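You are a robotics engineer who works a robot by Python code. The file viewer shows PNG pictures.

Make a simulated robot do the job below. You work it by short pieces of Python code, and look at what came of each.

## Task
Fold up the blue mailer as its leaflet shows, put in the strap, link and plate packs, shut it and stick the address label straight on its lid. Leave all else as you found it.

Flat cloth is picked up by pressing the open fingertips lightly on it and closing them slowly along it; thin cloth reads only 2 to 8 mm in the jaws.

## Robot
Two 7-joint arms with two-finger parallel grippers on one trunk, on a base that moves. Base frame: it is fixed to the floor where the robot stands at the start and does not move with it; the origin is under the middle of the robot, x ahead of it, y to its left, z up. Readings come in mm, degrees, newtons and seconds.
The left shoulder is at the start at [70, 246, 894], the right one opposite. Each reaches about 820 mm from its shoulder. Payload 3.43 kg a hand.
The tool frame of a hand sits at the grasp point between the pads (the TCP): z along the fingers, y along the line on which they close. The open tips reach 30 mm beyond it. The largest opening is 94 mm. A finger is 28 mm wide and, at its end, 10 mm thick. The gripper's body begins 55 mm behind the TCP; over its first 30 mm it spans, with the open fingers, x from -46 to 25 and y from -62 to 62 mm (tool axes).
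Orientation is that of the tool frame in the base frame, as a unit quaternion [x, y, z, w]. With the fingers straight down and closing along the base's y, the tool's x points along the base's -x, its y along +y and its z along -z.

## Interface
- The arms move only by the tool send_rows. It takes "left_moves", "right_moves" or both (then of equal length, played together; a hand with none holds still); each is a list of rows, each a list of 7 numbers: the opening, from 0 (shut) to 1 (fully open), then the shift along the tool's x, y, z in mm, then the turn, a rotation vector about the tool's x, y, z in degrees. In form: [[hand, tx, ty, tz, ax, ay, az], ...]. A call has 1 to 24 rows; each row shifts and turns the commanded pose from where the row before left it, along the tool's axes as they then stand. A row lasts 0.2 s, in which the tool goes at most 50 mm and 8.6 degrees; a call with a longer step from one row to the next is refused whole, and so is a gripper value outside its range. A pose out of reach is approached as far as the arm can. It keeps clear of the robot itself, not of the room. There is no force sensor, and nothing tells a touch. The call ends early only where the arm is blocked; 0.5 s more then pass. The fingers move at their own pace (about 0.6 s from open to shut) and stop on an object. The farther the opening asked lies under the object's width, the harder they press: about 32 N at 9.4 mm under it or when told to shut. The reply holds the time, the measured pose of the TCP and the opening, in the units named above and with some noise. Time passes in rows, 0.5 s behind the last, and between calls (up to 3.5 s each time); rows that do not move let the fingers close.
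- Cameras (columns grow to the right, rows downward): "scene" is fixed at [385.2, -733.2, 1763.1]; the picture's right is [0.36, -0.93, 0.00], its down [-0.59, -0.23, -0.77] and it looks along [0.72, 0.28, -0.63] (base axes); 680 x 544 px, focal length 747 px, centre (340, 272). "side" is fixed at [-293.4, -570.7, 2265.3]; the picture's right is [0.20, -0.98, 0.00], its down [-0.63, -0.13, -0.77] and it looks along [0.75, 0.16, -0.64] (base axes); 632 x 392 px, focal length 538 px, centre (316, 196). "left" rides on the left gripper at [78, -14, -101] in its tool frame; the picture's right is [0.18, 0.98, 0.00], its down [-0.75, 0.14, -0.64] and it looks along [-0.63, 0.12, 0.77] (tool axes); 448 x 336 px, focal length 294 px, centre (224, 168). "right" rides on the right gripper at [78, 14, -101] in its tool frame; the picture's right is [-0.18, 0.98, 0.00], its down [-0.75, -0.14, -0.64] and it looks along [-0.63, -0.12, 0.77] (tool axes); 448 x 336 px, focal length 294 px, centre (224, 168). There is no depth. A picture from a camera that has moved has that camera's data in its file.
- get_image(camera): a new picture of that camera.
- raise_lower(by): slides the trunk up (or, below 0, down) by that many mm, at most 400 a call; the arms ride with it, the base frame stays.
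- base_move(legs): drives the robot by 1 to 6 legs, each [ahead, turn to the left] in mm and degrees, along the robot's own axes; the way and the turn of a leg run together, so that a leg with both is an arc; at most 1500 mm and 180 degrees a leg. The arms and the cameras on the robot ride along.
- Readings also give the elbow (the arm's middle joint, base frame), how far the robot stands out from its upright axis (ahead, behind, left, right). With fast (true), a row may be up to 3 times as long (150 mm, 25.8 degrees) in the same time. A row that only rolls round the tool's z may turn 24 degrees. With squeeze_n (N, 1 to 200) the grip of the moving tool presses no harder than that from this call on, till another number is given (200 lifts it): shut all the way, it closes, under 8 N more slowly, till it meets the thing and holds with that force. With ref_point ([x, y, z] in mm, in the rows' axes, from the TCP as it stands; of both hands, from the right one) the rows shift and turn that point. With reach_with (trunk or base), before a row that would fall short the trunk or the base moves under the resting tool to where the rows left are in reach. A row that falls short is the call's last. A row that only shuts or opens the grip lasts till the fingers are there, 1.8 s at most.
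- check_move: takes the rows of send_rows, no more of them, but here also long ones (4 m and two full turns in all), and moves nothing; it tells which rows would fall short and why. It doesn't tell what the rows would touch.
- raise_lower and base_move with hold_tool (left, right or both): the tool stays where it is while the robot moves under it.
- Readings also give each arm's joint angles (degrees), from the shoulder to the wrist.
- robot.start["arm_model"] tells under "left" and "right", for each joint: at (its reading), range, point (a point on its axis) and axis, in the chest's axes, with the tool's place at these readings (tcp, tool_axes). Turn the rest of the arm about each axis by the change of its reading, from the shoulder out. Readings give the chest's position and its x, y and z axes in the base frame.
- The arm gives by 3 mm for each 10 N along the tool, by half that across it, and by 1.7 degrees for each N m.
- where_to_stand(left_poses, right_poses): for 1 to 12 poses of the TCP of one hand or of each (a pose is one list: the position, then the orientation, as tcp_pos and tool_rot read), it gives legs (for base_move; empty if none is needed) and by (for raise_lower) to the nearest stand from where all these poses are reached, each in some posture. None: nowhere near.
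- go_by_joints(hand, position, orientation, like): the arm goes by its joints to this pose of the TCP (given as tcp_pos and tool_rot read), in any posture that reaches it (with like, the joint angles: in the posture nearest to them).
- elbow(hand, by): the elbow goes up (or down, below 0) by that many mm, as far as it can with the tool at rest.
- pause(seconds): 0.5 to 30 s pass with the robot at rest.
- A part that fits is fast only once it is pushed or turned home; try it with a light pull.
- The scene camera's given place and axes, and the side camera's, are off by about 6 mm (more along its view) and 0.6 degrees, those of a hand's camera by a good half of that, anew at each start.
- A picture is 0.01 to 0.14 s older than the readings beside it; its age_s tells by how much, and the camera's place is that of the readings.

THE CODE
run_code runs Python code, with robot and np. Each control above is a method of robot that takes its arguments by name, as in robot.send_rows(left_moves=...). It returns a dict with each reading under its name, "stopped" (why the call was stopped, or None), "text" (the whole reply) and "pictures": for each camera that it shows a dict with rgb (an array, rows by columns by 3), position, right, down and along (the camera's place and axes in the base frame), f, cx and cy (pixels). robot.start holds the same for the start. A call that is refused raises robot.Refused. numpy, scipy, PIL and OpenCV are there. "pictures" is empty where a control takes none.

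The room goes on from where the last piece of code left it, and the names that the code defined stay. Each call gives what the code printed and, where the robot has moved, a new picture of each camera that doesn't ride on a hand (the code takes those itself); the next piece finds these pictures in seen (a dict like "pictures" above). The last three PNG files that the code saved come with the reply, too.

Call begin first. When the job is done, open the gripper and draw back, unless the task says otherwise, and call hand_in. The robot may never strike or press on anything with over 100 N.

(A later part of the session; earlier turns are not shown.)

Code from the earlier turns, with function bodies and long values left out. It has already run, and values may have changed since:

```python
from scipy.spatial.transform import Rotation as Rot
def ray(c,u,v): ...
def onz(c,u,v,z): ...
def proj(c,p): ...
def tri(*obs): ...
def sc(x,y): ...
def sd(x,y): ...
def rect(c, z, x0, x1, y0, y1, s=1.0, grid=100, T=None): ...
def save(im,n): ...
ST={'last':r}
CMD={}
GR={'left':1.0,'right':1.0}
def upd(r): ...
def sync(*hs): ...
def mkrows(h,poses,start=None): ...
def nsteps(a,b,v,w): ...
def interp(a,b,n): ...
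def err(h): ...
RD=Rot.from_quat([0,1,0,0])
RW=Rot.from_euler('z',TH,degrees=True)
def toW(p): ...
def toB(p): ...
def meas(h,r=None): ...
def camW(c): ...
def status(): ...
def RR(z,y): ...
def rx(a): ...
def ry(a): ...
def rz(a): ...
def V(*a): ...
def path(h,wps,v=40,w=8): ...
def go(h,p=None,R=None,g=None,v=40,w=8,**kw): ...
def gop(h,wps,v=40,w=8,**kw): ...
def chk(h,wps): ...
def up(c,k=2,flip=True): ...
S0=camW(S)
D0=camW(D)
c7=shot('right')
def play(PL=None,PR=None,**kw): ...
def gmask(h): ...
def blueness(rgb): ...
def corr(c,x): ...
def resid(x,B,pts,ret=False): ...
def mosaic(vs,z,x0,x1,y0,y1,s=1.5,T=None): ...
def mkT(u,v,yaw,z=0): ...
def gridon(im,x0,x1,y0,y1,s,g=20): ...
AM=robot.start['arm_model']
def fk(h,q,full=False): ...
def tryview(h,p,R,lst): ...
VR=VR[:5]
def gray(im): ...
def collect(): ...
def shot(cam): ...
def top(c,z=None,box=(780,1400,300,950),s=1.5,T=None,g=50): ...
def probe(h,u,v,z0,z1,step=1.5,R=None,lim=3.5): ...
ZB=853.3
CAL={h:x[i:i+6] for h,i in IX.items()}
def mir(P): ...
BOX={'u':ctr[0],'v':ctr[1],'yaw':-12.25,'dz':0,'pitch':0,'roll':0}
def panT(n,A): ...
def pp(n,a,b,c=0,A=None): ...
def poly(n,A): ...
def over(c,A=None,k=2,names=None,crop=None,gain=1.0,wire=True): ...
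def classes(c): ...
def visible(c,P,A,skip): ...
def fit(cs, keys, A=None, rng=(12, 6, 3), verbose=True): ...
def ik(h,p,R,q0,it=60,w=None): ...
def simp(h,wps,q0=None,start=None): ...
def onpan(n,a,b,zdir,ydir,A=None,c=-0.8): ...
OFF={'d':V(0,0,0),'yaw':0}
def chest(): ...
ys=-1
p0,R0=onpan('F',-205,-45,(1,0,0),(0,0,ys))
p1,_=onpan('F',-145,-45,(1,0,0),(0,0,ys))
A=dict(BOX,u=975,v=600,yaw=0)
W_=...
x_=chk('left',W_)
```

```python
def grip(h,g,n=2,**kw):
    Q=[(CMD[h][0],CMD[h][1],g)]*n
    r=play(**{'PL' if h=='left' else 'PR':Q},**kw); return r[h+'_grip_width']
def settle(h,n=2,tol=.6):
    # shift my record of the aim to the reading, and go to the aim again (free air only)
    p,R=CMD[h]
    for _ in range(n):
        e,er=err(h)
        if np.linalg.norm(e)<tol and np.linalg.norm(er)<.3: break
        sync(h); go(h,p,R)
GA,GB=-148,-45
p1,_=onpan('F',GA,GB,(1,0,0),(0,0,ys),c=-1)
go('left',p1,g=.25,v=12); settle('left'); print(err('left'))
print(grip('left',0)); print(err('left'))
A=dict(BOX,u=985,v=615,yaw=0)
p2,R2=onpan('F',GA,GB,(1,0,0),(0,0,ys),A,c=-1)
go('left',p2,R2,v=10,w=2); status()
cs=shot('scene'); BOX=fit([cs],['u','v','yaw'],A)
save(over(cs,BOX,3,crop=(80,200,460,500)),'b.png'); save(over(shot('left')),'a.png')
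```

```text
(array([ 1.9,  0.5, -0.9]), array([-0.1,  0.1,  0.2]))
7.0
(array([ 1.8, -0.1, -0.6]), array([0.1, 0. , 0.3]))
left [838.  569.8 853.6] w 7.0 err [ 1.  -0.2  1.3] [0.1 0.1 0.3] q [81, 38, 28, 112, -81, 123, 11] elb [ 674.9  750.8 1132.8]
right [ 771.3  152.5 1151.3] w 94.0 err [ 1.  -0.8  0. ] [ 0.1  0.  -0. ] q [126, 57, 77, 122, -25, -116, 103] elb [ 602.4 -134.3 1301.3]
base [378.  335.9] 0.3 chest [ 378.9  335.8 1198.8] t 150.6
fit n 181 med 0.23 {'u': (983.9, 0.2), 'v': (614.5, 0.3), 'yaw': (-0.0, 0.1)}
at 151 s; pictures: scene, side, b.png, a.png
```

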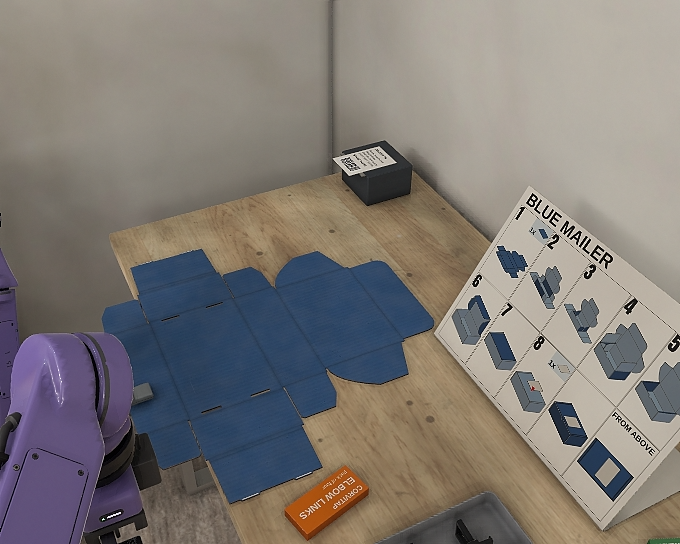

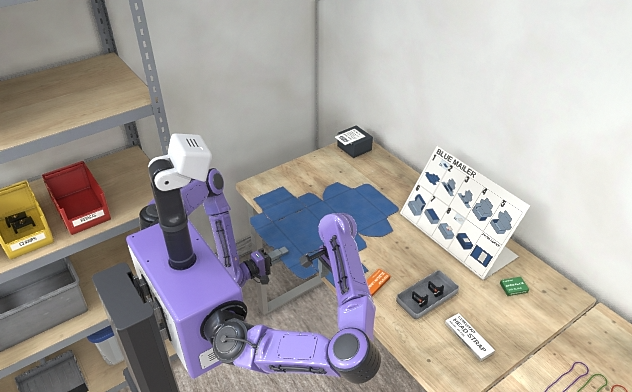

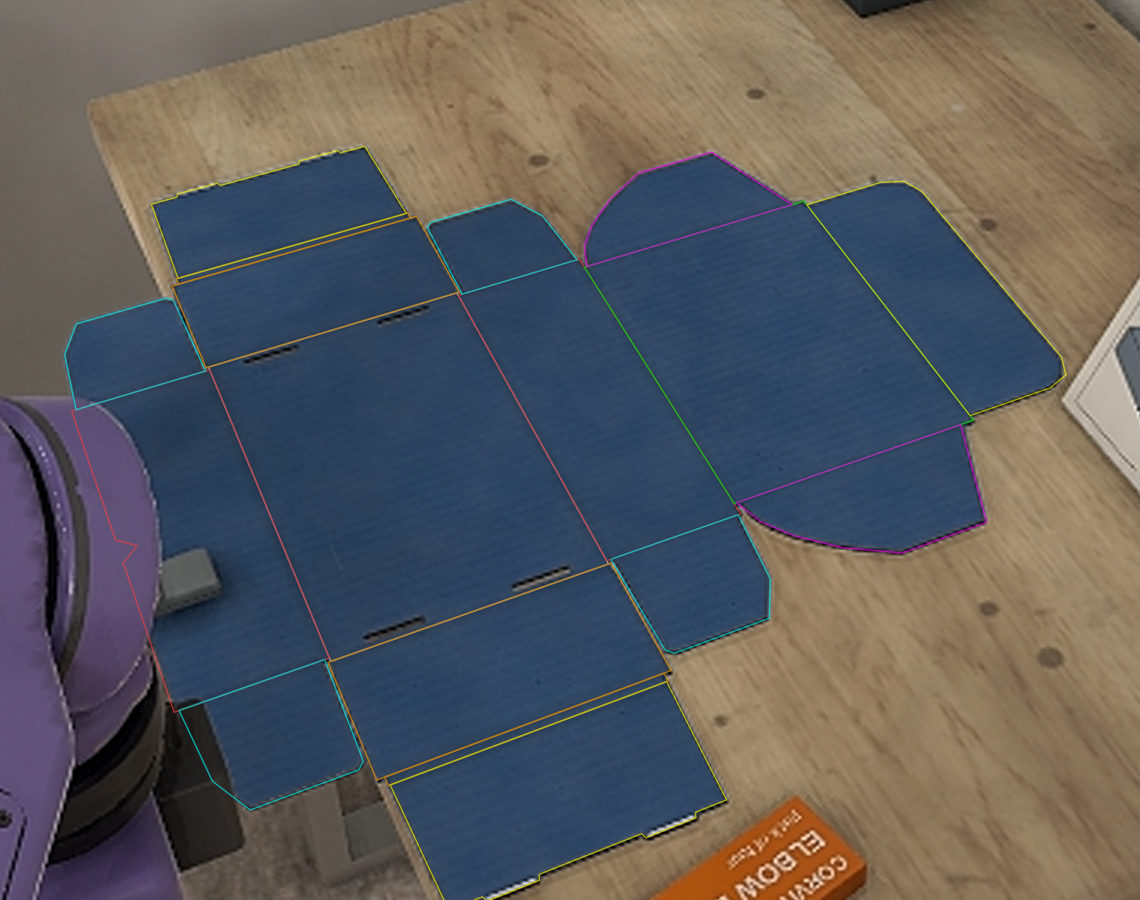

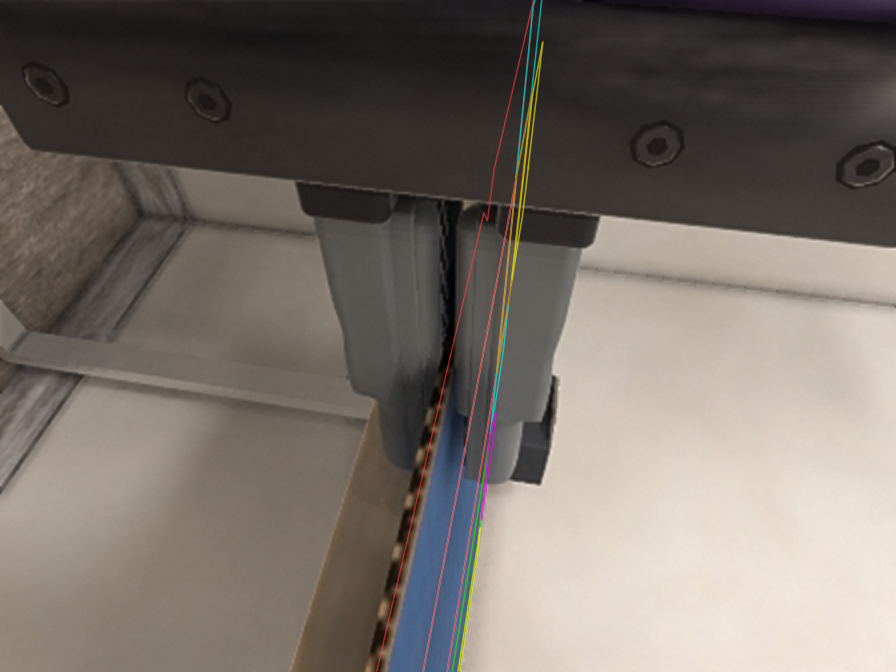

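```python
go('right',[860,120,990],rz(20)*RD,g=0); print('empty width',grip('right',0)); go('right',g=1)
def foldpath(h,n,a0,a1,step=4,A=None,c=None):
    # rigid turn of the hand's aim about panel n's crease
    A=dict(A or BOX); p,R=CMD[h]; T0_=panT(n,dict(A,**{n:a0})); out=[]
    N=max(1,int(np.ceil(abs(a1-a0)/step)))
    for a in np.linspace(a0,a1,N+1)[1:]:
        M=panT(n,dict(A,**{n:a}))@np.linalg.inv(T0_); out.append((M[:3,:3]@p+M[:3,3],Rot.from_matrix(M[:3,:3])*R,GR[h]))
    return out
def run(h,Q,**kw): return play(**{'PL' if h=='left' else 'PR':Q},**kw)
run('left',foldpath('left','F',0,60)); status()
cs=shot('scene'); A=fit([cs],['u','v','yaw','F'],dict(BOX,F=60)); i1=over(cs,A,2,crop=(80,200,460,500))
grip('left',1.0); upd(robot.pause(seconds=1))
cs=shot('scene'); cl=shot('left'); 
i2=over(cs,A,2,crop=(80,200,460,500))
save(np.hstack([i1,i2]),'b.png'); save(over(cl,A),'a.png')
```

```text
empty width 0.0
left [872.4 569.2 914.2] w 7.7 err [ 1.1 -0.8  0.5] [ 0.1 -0.6 -0.1] q [128, 43, 25, 124, 39, 46, -5] elb [ 637.7  770.6 1310.9]
right [859.6 119.  989.4] w 93.9 err [-0.4 -1.  -0.6] [0.  0.2 0.1] q [100, 55, 76, 109, -56, -99, 64] elb [ 640.  -127.2 1219.5]
base [378.  335.9] 0.3 chest [ 379.   335.8 1194. ] t 158.1
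fit n 170 med 0.29 {'u': (989.1, 0.2), 'v': (614.9, 0.4), 'yaw': (-0.2, 0.1), 'F': (57.0, 0.5)}
at 161 s; pictures: scene, side, b.png, a.png
```

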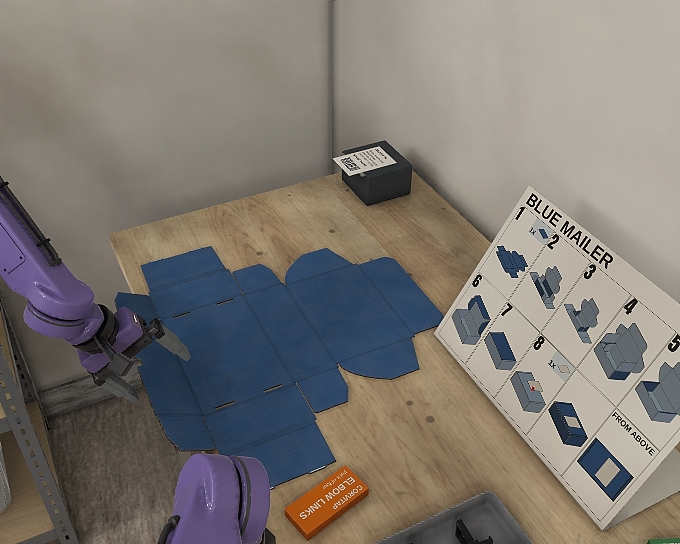

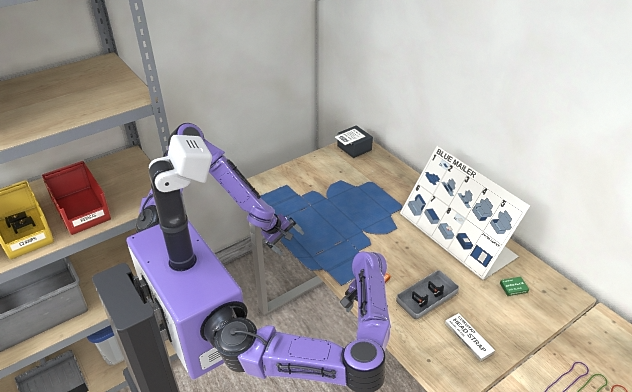

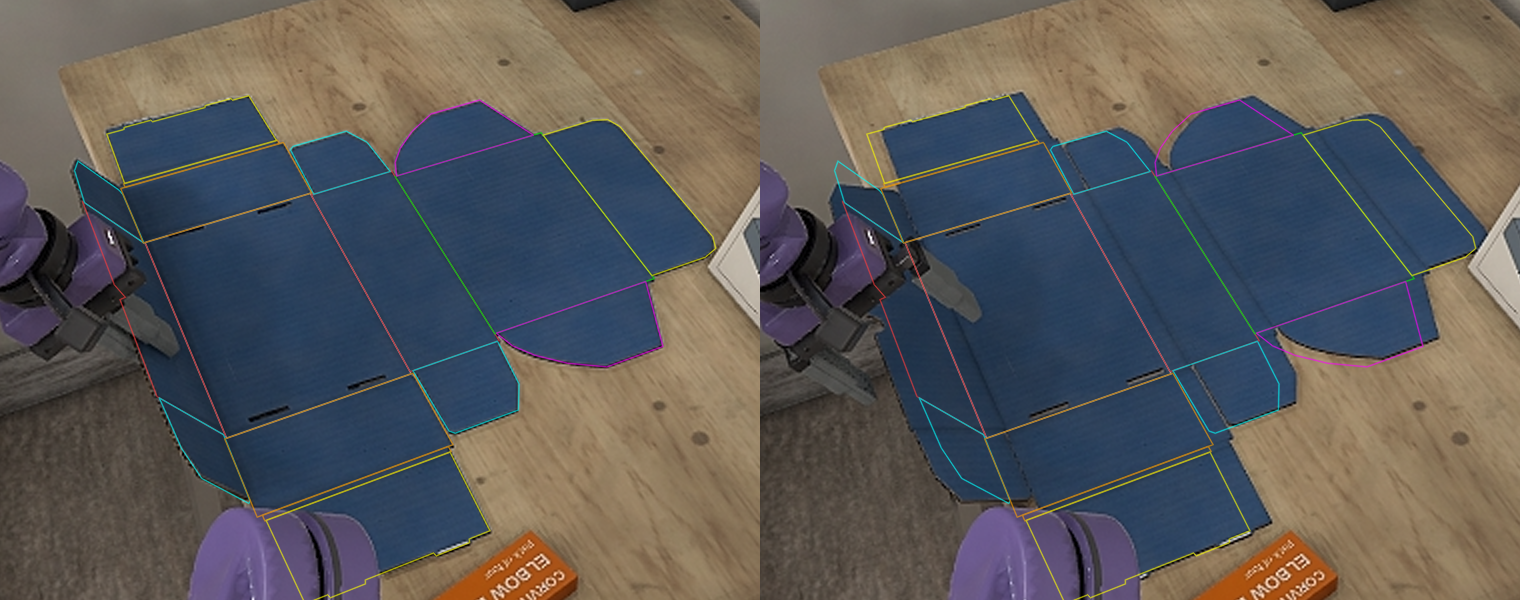

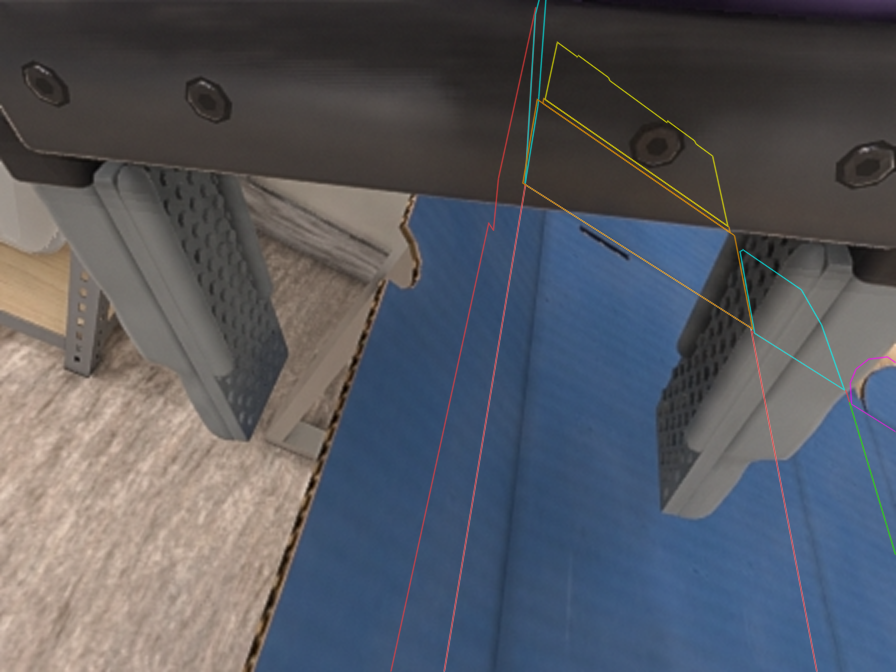

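```python
A=fit([cs,cl],['u','v','yaw','F'],dict(BOX,u=999,F=30)); BOX=A
upd(robot.pause(seconds=5)); cs=shot('scene'); cl=shot('left'); A=fit([cs,cl],['u','v','yaw','F'],A)
save(over(cs,A,2,crop=(80,200,460,500)),'b.png'); save(over(cl,A),'a.png')
```

```text
fit n 185 med 0.25 {'u': (1004.8, 0.2), 'v': (614.6, 0.3), 'yaw': (0.3, 0.1), 'F': (28.8, 0.6)}
fit n 186 med 0.25 {'u': (1004.8, 0.2), 'v': (614.6, 0.3), 'yaw': (0.3, 0.1), 'F': (28.9, 0.6)}
at 166 s; pictures: scene, side, b.png, a.png
```

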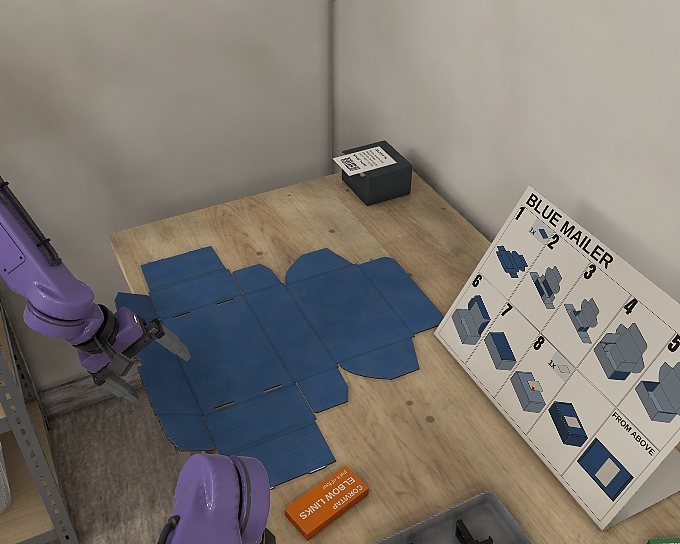

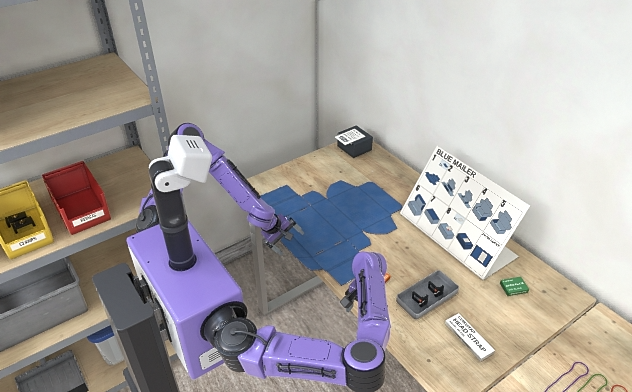

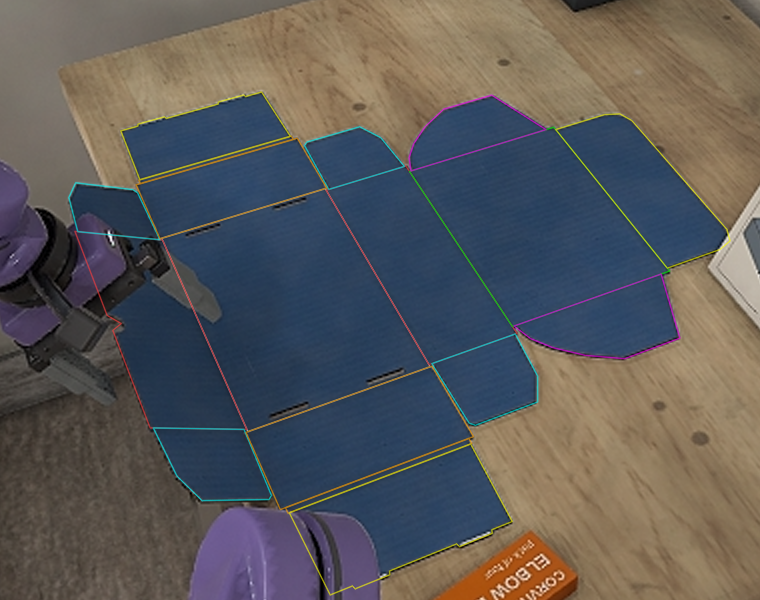

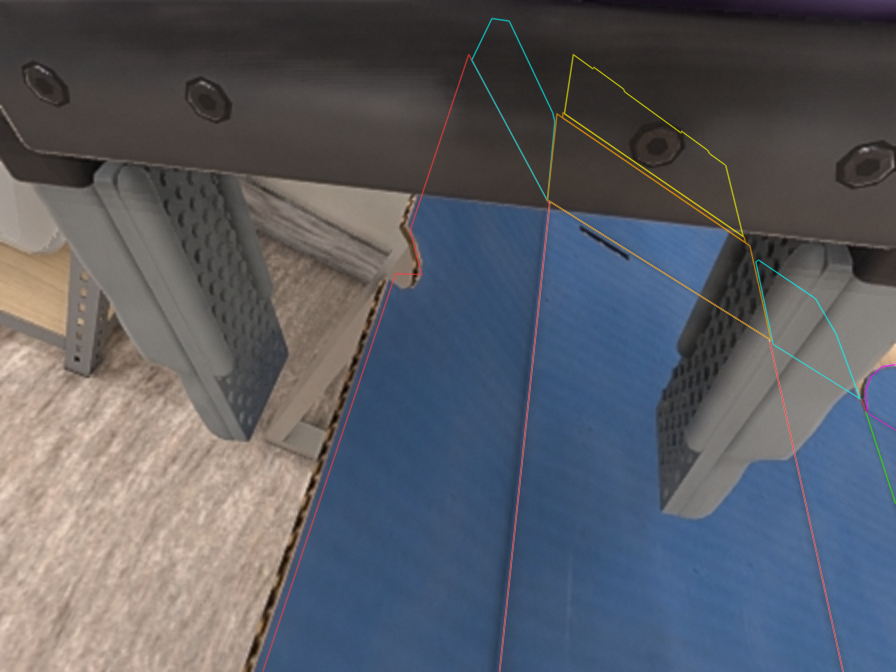

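```python
BOX=A
def pinchF(A,d=0): return onpan('F',-140-d,-45,(1,0,0),(0,0,-1),A,c=-1)
p,R=pinchF(BOX); go('left',p,R,.5,v=10,w=5); settle('left'); print(grip('left',0))
BOX.update(u=975,v=612,yaw=0); go('left',*pinchF(BOX),v=10)
run('left',foldpath('left','F',BOX['F'],100)); status()
cs=shot('scene'); A=fit([cs],['u','v','yaw','F'],dict(BOX,F=97)); i1=over(cs,A,2,crop=(80,200,460,500))
run('left',foldpath('left','F',100,66))
grip('left',.8); upd(robot.pause(seconds=1))
cs=shot('scene'); cl=shot('left'); A=fit([cs,cl],['u','v','yaw','F'],dict(A,F=62),rng=(20,10,5,3))
i2=over(cs,A,2,crop=(80,200,460,500))
save(np.hstack([i1,i2]),'b.png'); save(over(cl,A),'a.png')
```

```text
7.3
left [908.5 567.8 916. ] w 7.2 err [-0.   0.8 -0. ] [-0.1 -0.6 -0.2] q [115, 29, 35, 85, 108, 73, -79] elb [ 695.8  711.  1288.7]
right [860.5 119.3 989.3] w 93.9 err [ 0.5 -0.7 -0.7] [0.  0.  0.1] q [100, 55, 76, 109, -56, -99, 64] elb [ 641.  -128.3 1222.5]
base [378.  335.9] 0.3 chest [ 379.8  336.9 1197.8] t 175.4
fit n 164 med 0.26 {'u': (978.0, 0.2), 'v': (612.7, 0.4), 'yaw': (-0.1, 0.1), 'F': (94.5, 8.4)}
fit n 176 med 0.27 {'u': (978.1, 0.2), 'v': (612.8, 0.4), 'yaw': (-0.0, 0.1), 'F': (61.3, 0.2)}
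at 180 s; pictures: scene, side, b.png, a.png
```

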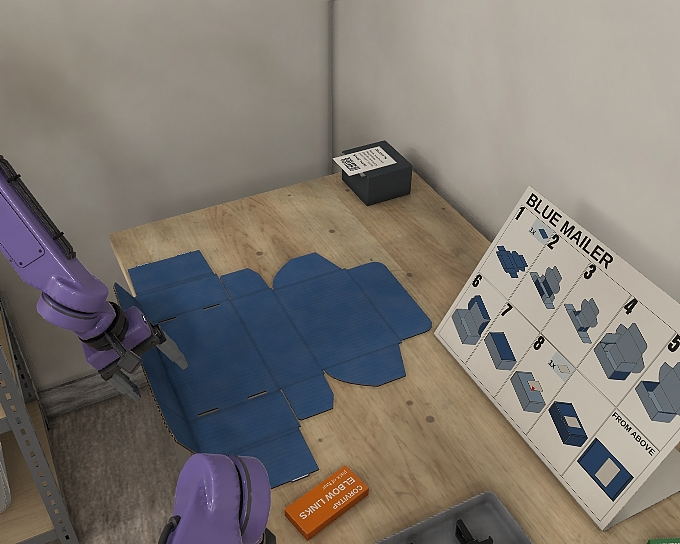

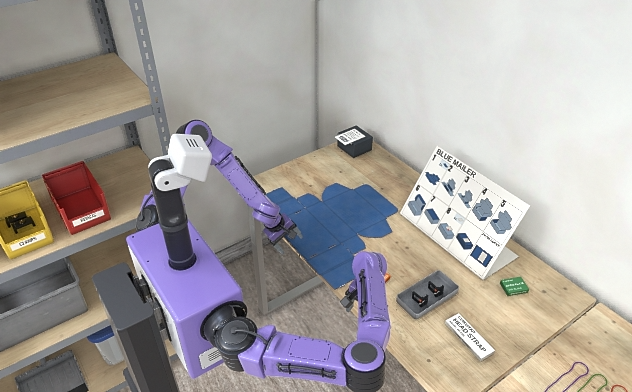

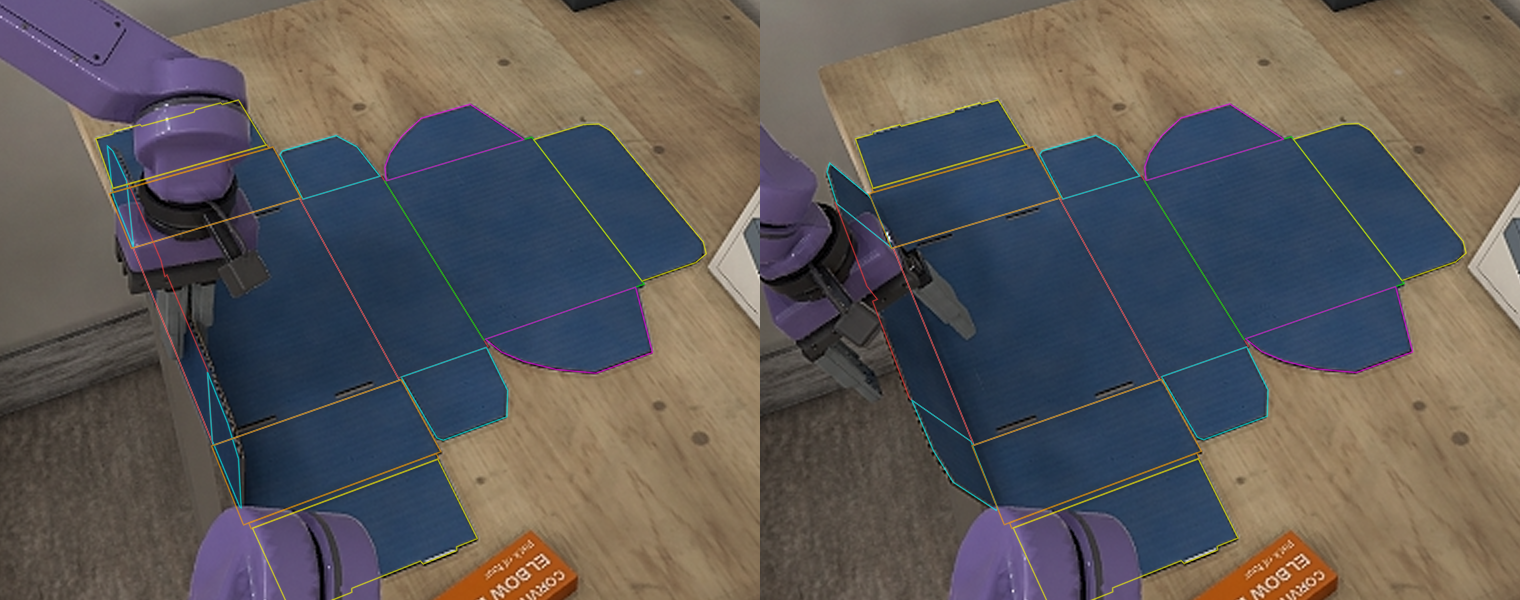

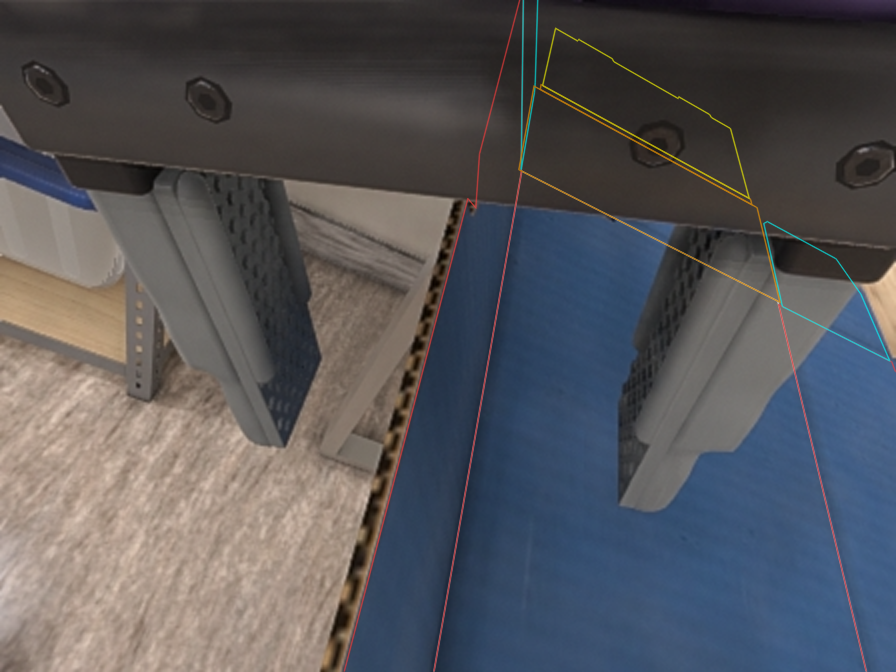

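```python
BOX=A
for du in(70,110):
    OFF['d']=V(du,0,0); print(du)
    simp('left',[pinchF(dict(BOX,F=a)) for a in(61,80,100,120,140,146)],start=(CMD['left'][0]+OFF['d'],CMD['left'][1],0))
OFF['d']=V(0,0,0)
Sc=corr(S0,CAL['scene']);Dc=corr(D0,CAL['side'])
im=mosaic([('right',c) for c in(VR[0],VR[4])]+[('right',c7)],ZB-2,880,1500,-260,520,1.5)
save(gridon(im,880,1500,-260,520,1.5,50),'a.png')
save(gridon(rect(Dc,ZB+15,880,1600,-260,1100,1,0),880,1600,-260,1100,1,50),'b.png')
```

```text
70
[870, 568, 908] q [134, 41, 16, 137, 27, 49, 9] e 0.0 elb [700, 767, 1334]
[890, 568, 916] q [136, 31, 18, 123, 86, 38, -32] e 0.0 elb [713, 727, 1361]
[912, 568, 916] q [125, 31, 27, 103, 110, 63, -70] e 0.0 elb [743, 721, 1324]
[932, 568, 909] q [112, 21, 29, 78, 118, 91, -95] e 0.0 elb [784, 677, 1277]
[950, 568, 895] q [93, 7, 22, 42, 113, 131, -129] e 0.0 elb [809, 609, 1188]
[954, 568, 890] q [82, -1, 3, 19, 104, 164, -162] e 0.003 elb [801, 577, 1126]
110
[870, 568, 908] q [136, 43, 13, 144, 20, 54, 11] e 0.014 elb [730, 778, 1332]
[890, 568, 916] q [140, 33, 15, 132, 78, 38, -23] e 0.0 elb [739, 734, 1370]
[912, 568, 916] q [130, 33, 24, 113, 108, 59, -63] e 0.0 elb [768, 732, 1336]
[932, 568, 909] q [117, 26, 28, 90, 118, 85, -88] e 0.0 elb [810, 697, 1294]
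[950, 568, 895] q [101, 14, 25, 62, 117, 117, -115] e 0.0 elb [843, 640, 1227]
[954, 568, 890] q [95, 9, 22, 52, 114, 130, -126] e 0.0 elb [848, 620, 1198]
at 180 s; pictures: a.png, b.png
```

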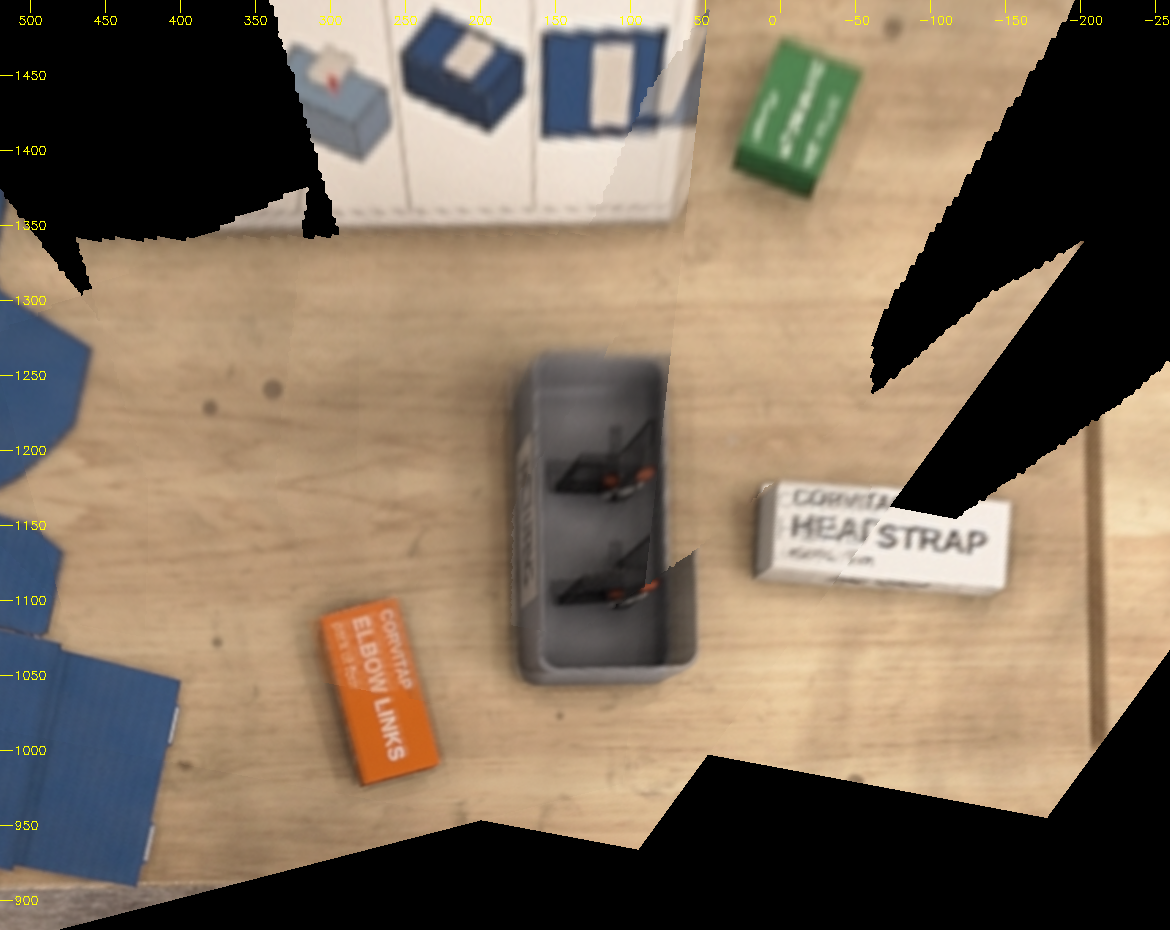

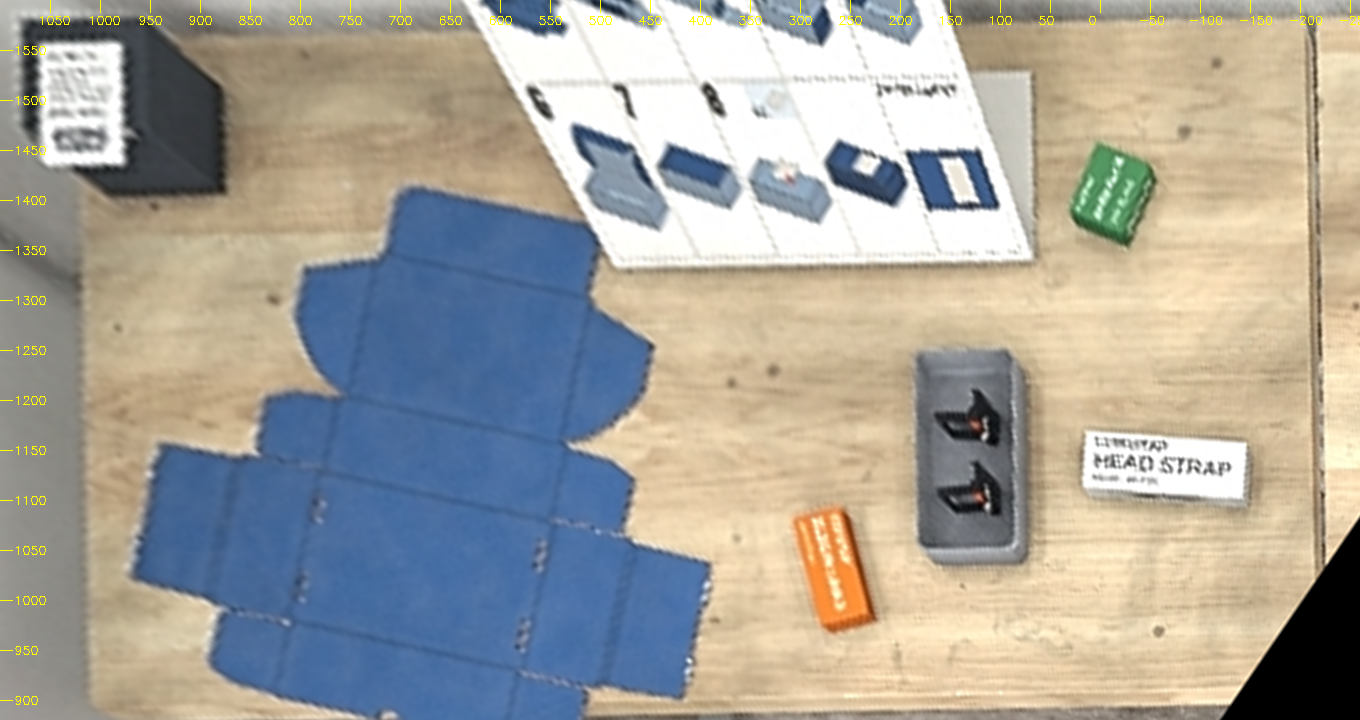

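```python
go('right',[820,120,1000])
r=upd(robot.base_move(legs=[[90,0]],hold_tool='left')); print(r['stopped']); sync(); status()
cs=shot('scene'); cl=shot('left'); BOX=fit([cs,cl],['u','v','yaw','F'])
p,R=pinchF(BOX); go('left',p,R,.4,v=10,w=5); settle('left')
W_=[pinchF(dict(BOX,F=a)) for a in(80,100,120,140)]; x_=chk('left',W_); print(x_['text'])
if 'short' not in x_['text']:
    print(grip('left',0)); print(err('left'))
    run('left',foldpath('left','F',BOX['F'],138)); status()
    cs=shot('scene'); i1=over(cs,dict(BOX,F=138),2,crop=(80,200,460,500))
    run('left',foldpath('left','F',138,90)); print(err('left'))
    grip('left',.6); upd(robot.pause(seconds=1)); print(err('left'))
    cs=shot('scene'); cl=shot('left'); A=fit([cs,cl],['u','v','yaw','F'],dict(BOX,F=88),rng=(20,10,5,3))
    i2=over(cs,A,2,crop=(80,200,460,500))
    save(np.hstack([i1,i2]),'b.png'); save(over(cl,A),'a.png')
```

```text
None
left [871.3 567.7 910.7] w 75.9 err [0. 0. 0.] [0. 0. 0.] q [137, 40, 15, 138, 37, 46, 3] elb [ 710.5  764.9 1342.5]
right [909.1 120.5 999.7] w 93.9 err [0. 0. 0.] [0. 0. 0.] q [102, 60, 76, 118, -55, -101, 69] elb [ 710.2 -146.3 1223.7]
base [464.2 338.2] 0.2 chest [ 467.5  334.4 1198.2] t 183.6
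fit n 164 med 0.24 {'u': (977.9, 0.2), 'v': (612.9, 0.4), 'yaw': (-0.1, 0.1), 'F': (61.9, 0.2)}
every row is in reach
7.0
(array([ 2.6, -2.3, -1.8]), array([-0.2,  0.1,  0.2]))
left [948.5 565.2 896.7] w 7.3 err [ 0.6 -2.8  0.2] [-0.3 -0.3  0.4] q [99, 12, 26, 56, 115, 120, -117] elb [ 822.3  634.9 1214.2]
right [908.7 120.4 999.8] w 93.9 err [-0.4 -0.1  0.1] [0. 0. 0.] q [102, 60, 76, 118, -55, -101, 69] elb [ 708.7 -145.4 1225.9]
base [464.2 338.2] 0.2 chest [ 466.6  335.9 1198.3] t 191.3
(array([ 2.2, -0.9, -0.8]), array([-0.3, -0.1,  0.1]))
(array([ 2.4, -0.8, -0.9]), array([-0.3, -0.1,  0.1]))
fit n 161 med 0.25 {'u': (979.9, 0.2), 'v': (615.8, 0.5), 'yaw': (0.1, 0.1), 'F': (90.6, 0.2)}
at 196 s; pictures: scene, side, b.png, a.png
```

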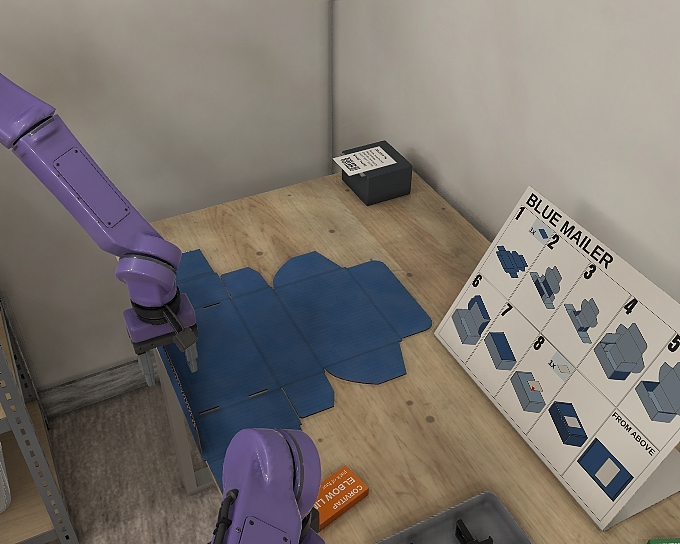

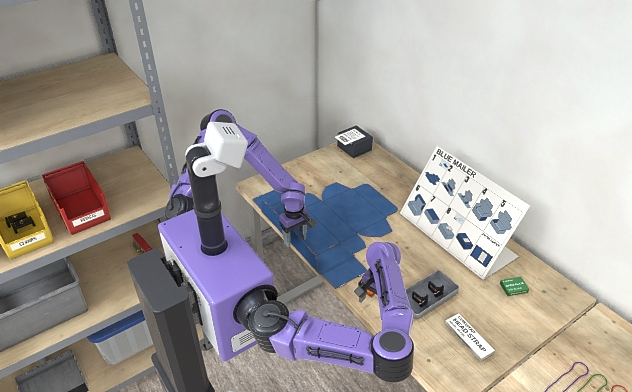

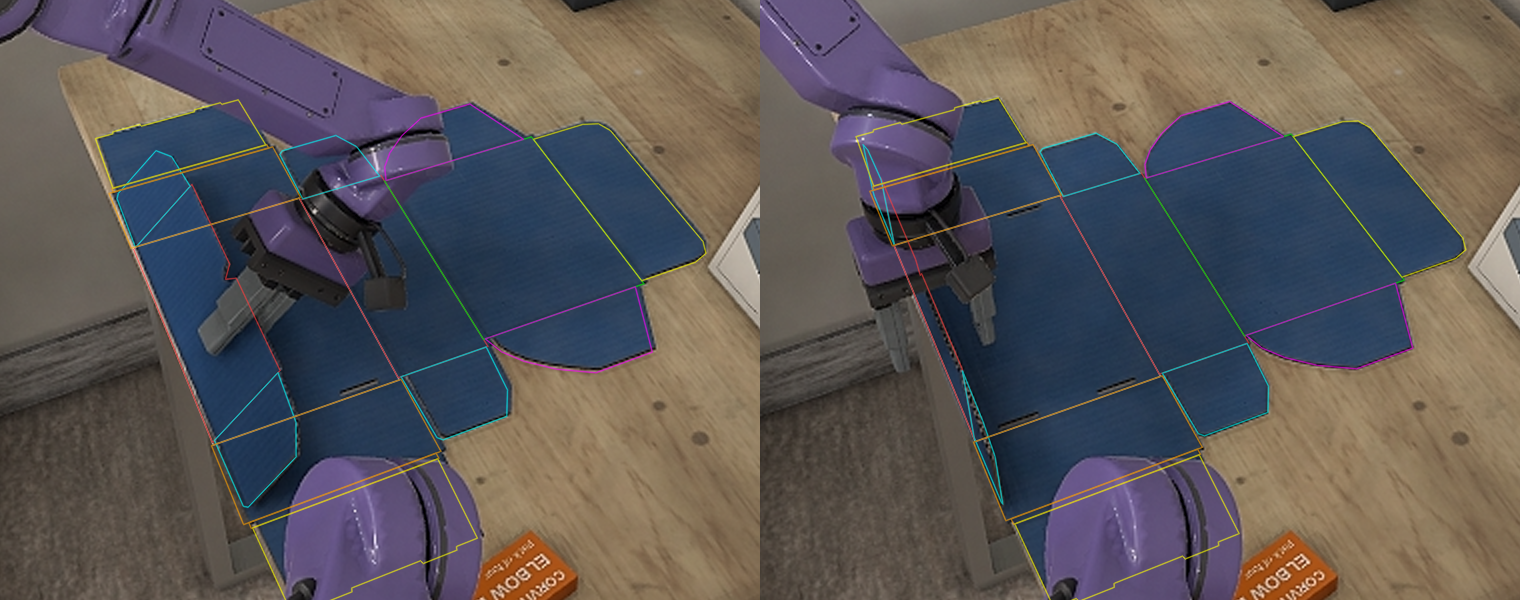

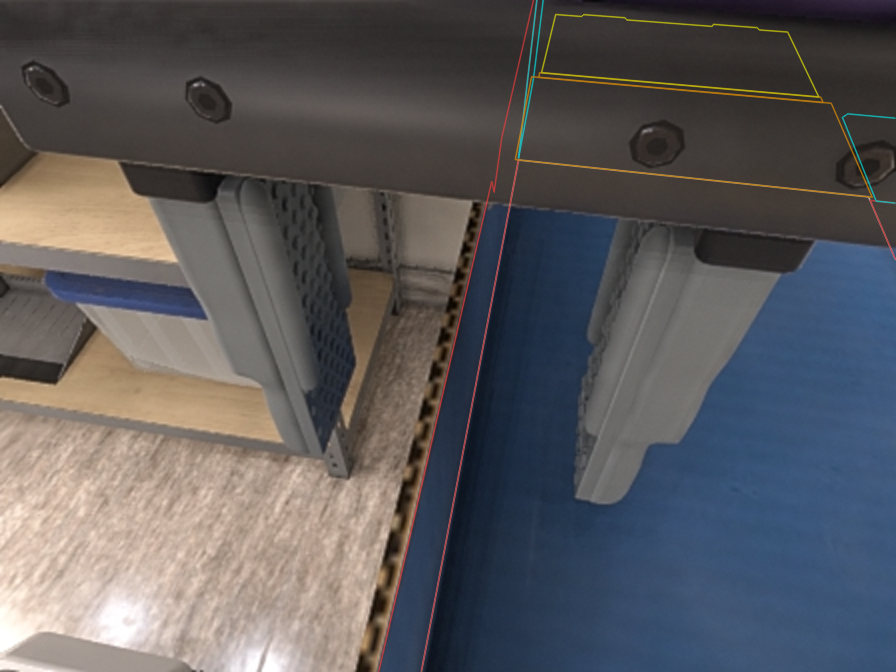

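```python
BOX=A
def settle(h,gain=.6):
    p,R=CMD[h]; e,er=err(h)
    CMD[h]=(p+gain*e,Rot.from_rotvec(np.radians(er)*gain)*R); go(h,p,R)
go('right',[1020,262,960],rz(13.5)*RD); ca=shot('right')
go('right',[1000,200,990],rz(40)*RD); cb=shot('right')
save(np.hstack([up(ca,2),up(cb,2)]),'a.png')
save(np.hstack([top(c,ZB+17,(950,1130,190,340),4,g=20) for c in(ca,cb)]),'b.png')
```

```text
at 199 s; pictures: scene, side, a.png, b.png
```

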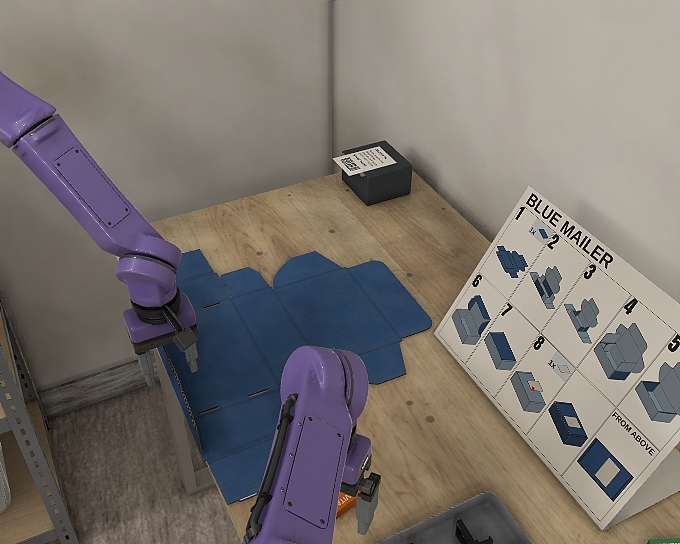

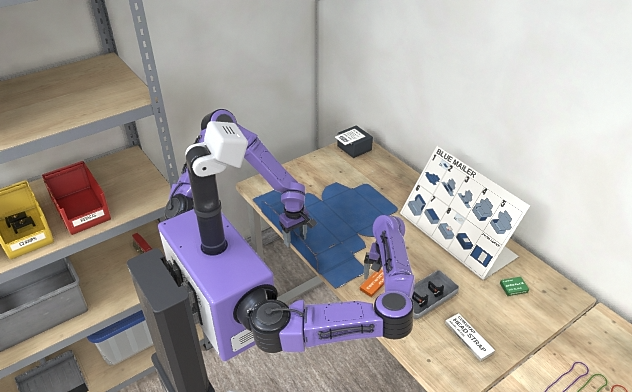

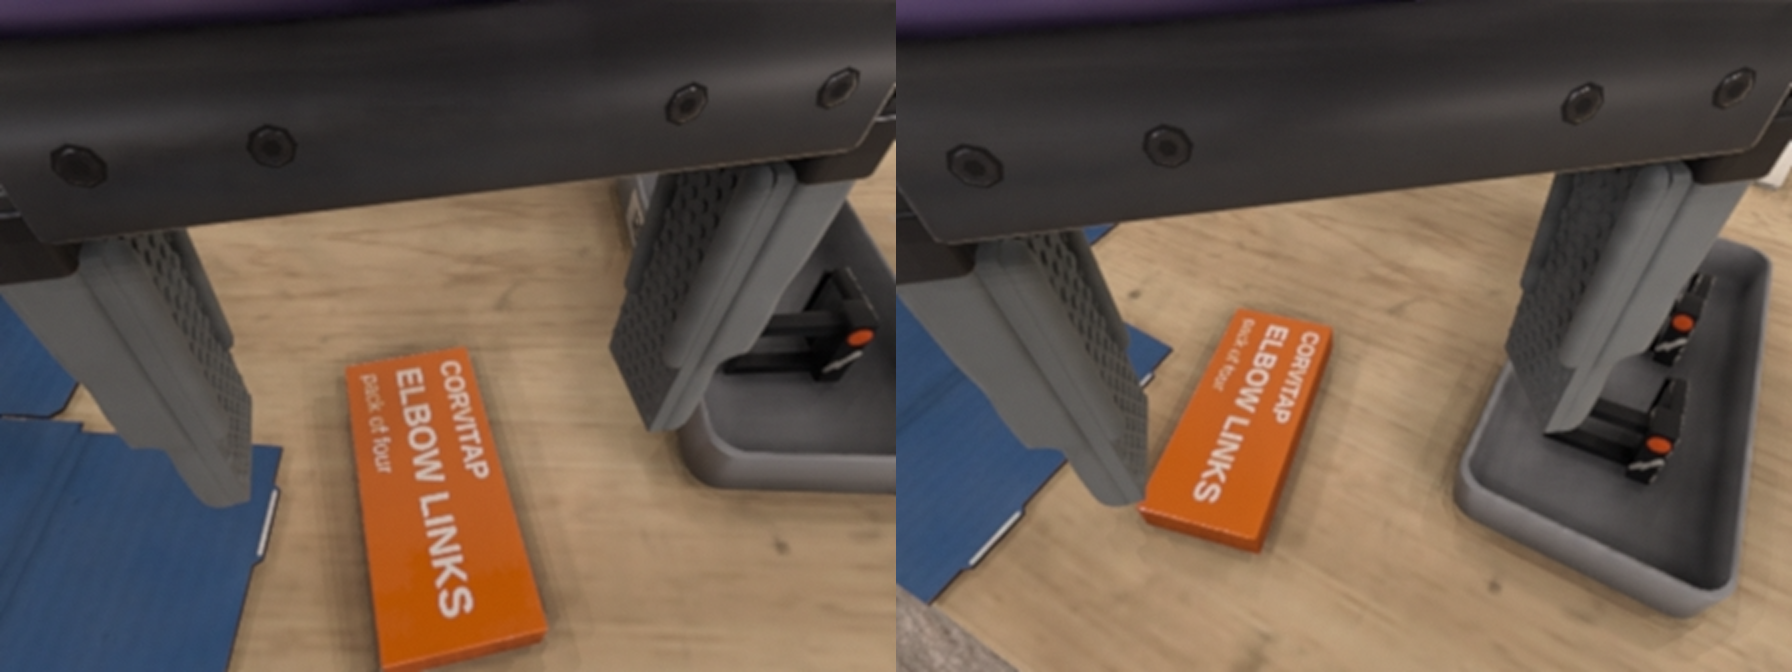

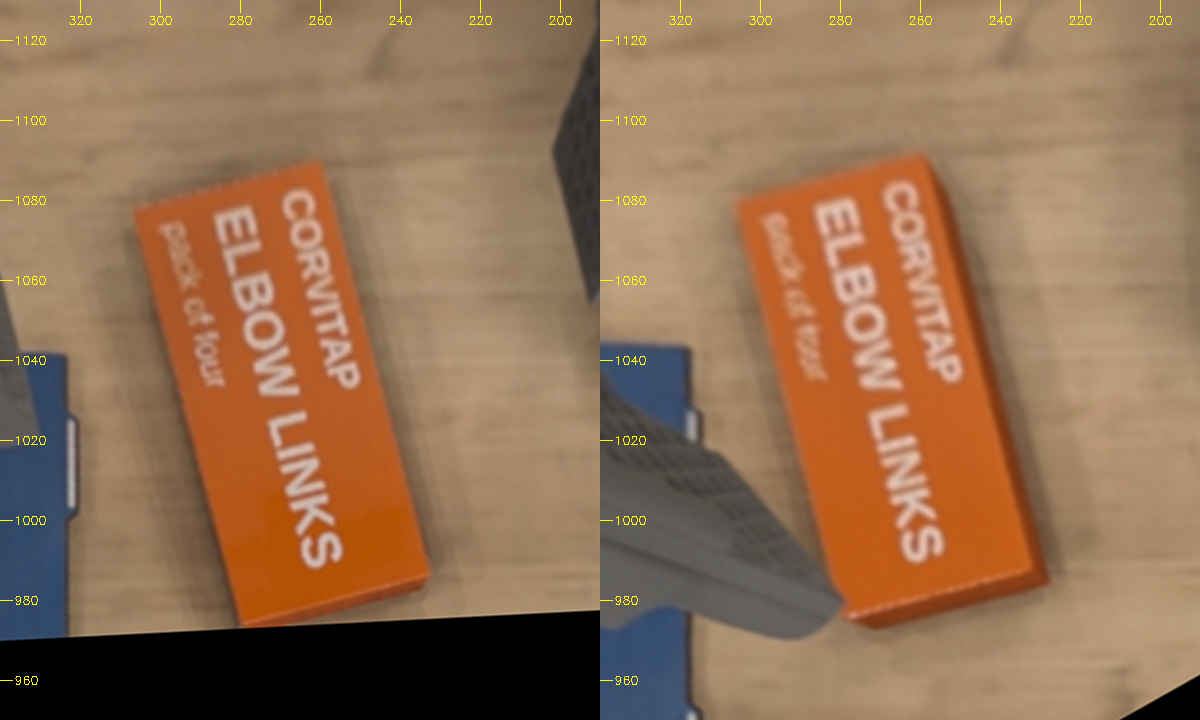

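```python
Rp=rz(14.3)*RD
go('right',[1032.5,269,930],Rp,.78); settle('right'); go('right',[1032.5,269,885],v=12)
print(grip('right',0,squeeze_n=15),err('right'))
go('right',[1032.5,269,990],v=20); c1=shot('right')
go('right',[990,-50,990],RD,v=30); go('right',[990,-50,900],v=20); go('right',[990,-50,885],v=5); print(err('right'))
grip('right',.8); go('right',[990,-50,990],v=20); c2=shot('right'); status()
save(np.hstack([up(c1,1.5),up(c2,1.5)]),'a.png')
```

```text
48.7 (array([ 0.9, -0.1, -0.3]), array([ 0.2,  0.4, -0.2]))
(array([ 0.5, -0.8,  0.8]), array([0.2, 0.4, 0.2]))
left [902.4 567.1 916. ] w 56.6 err [ 2.1 -1.  -0.8] [-0.3 -0.   0.3] q [135, 32, 20, 118, 103, 48, -52] elb [ 735.   728.9 1350.1]
right [990.8 -49.5 990.8] w 75.8 err [0.8 0.5 0.8] [0.2 0.4 0.2] q [100, 67, 76, 92, -54, -102, 57] elb [ 678.8 -164.  1211. ]
base [464.2 338.2] 0.2 chest [ 467.9  336.6 1190.8] t 214.2
at 214 s; pictures: scene, side, a.png
```

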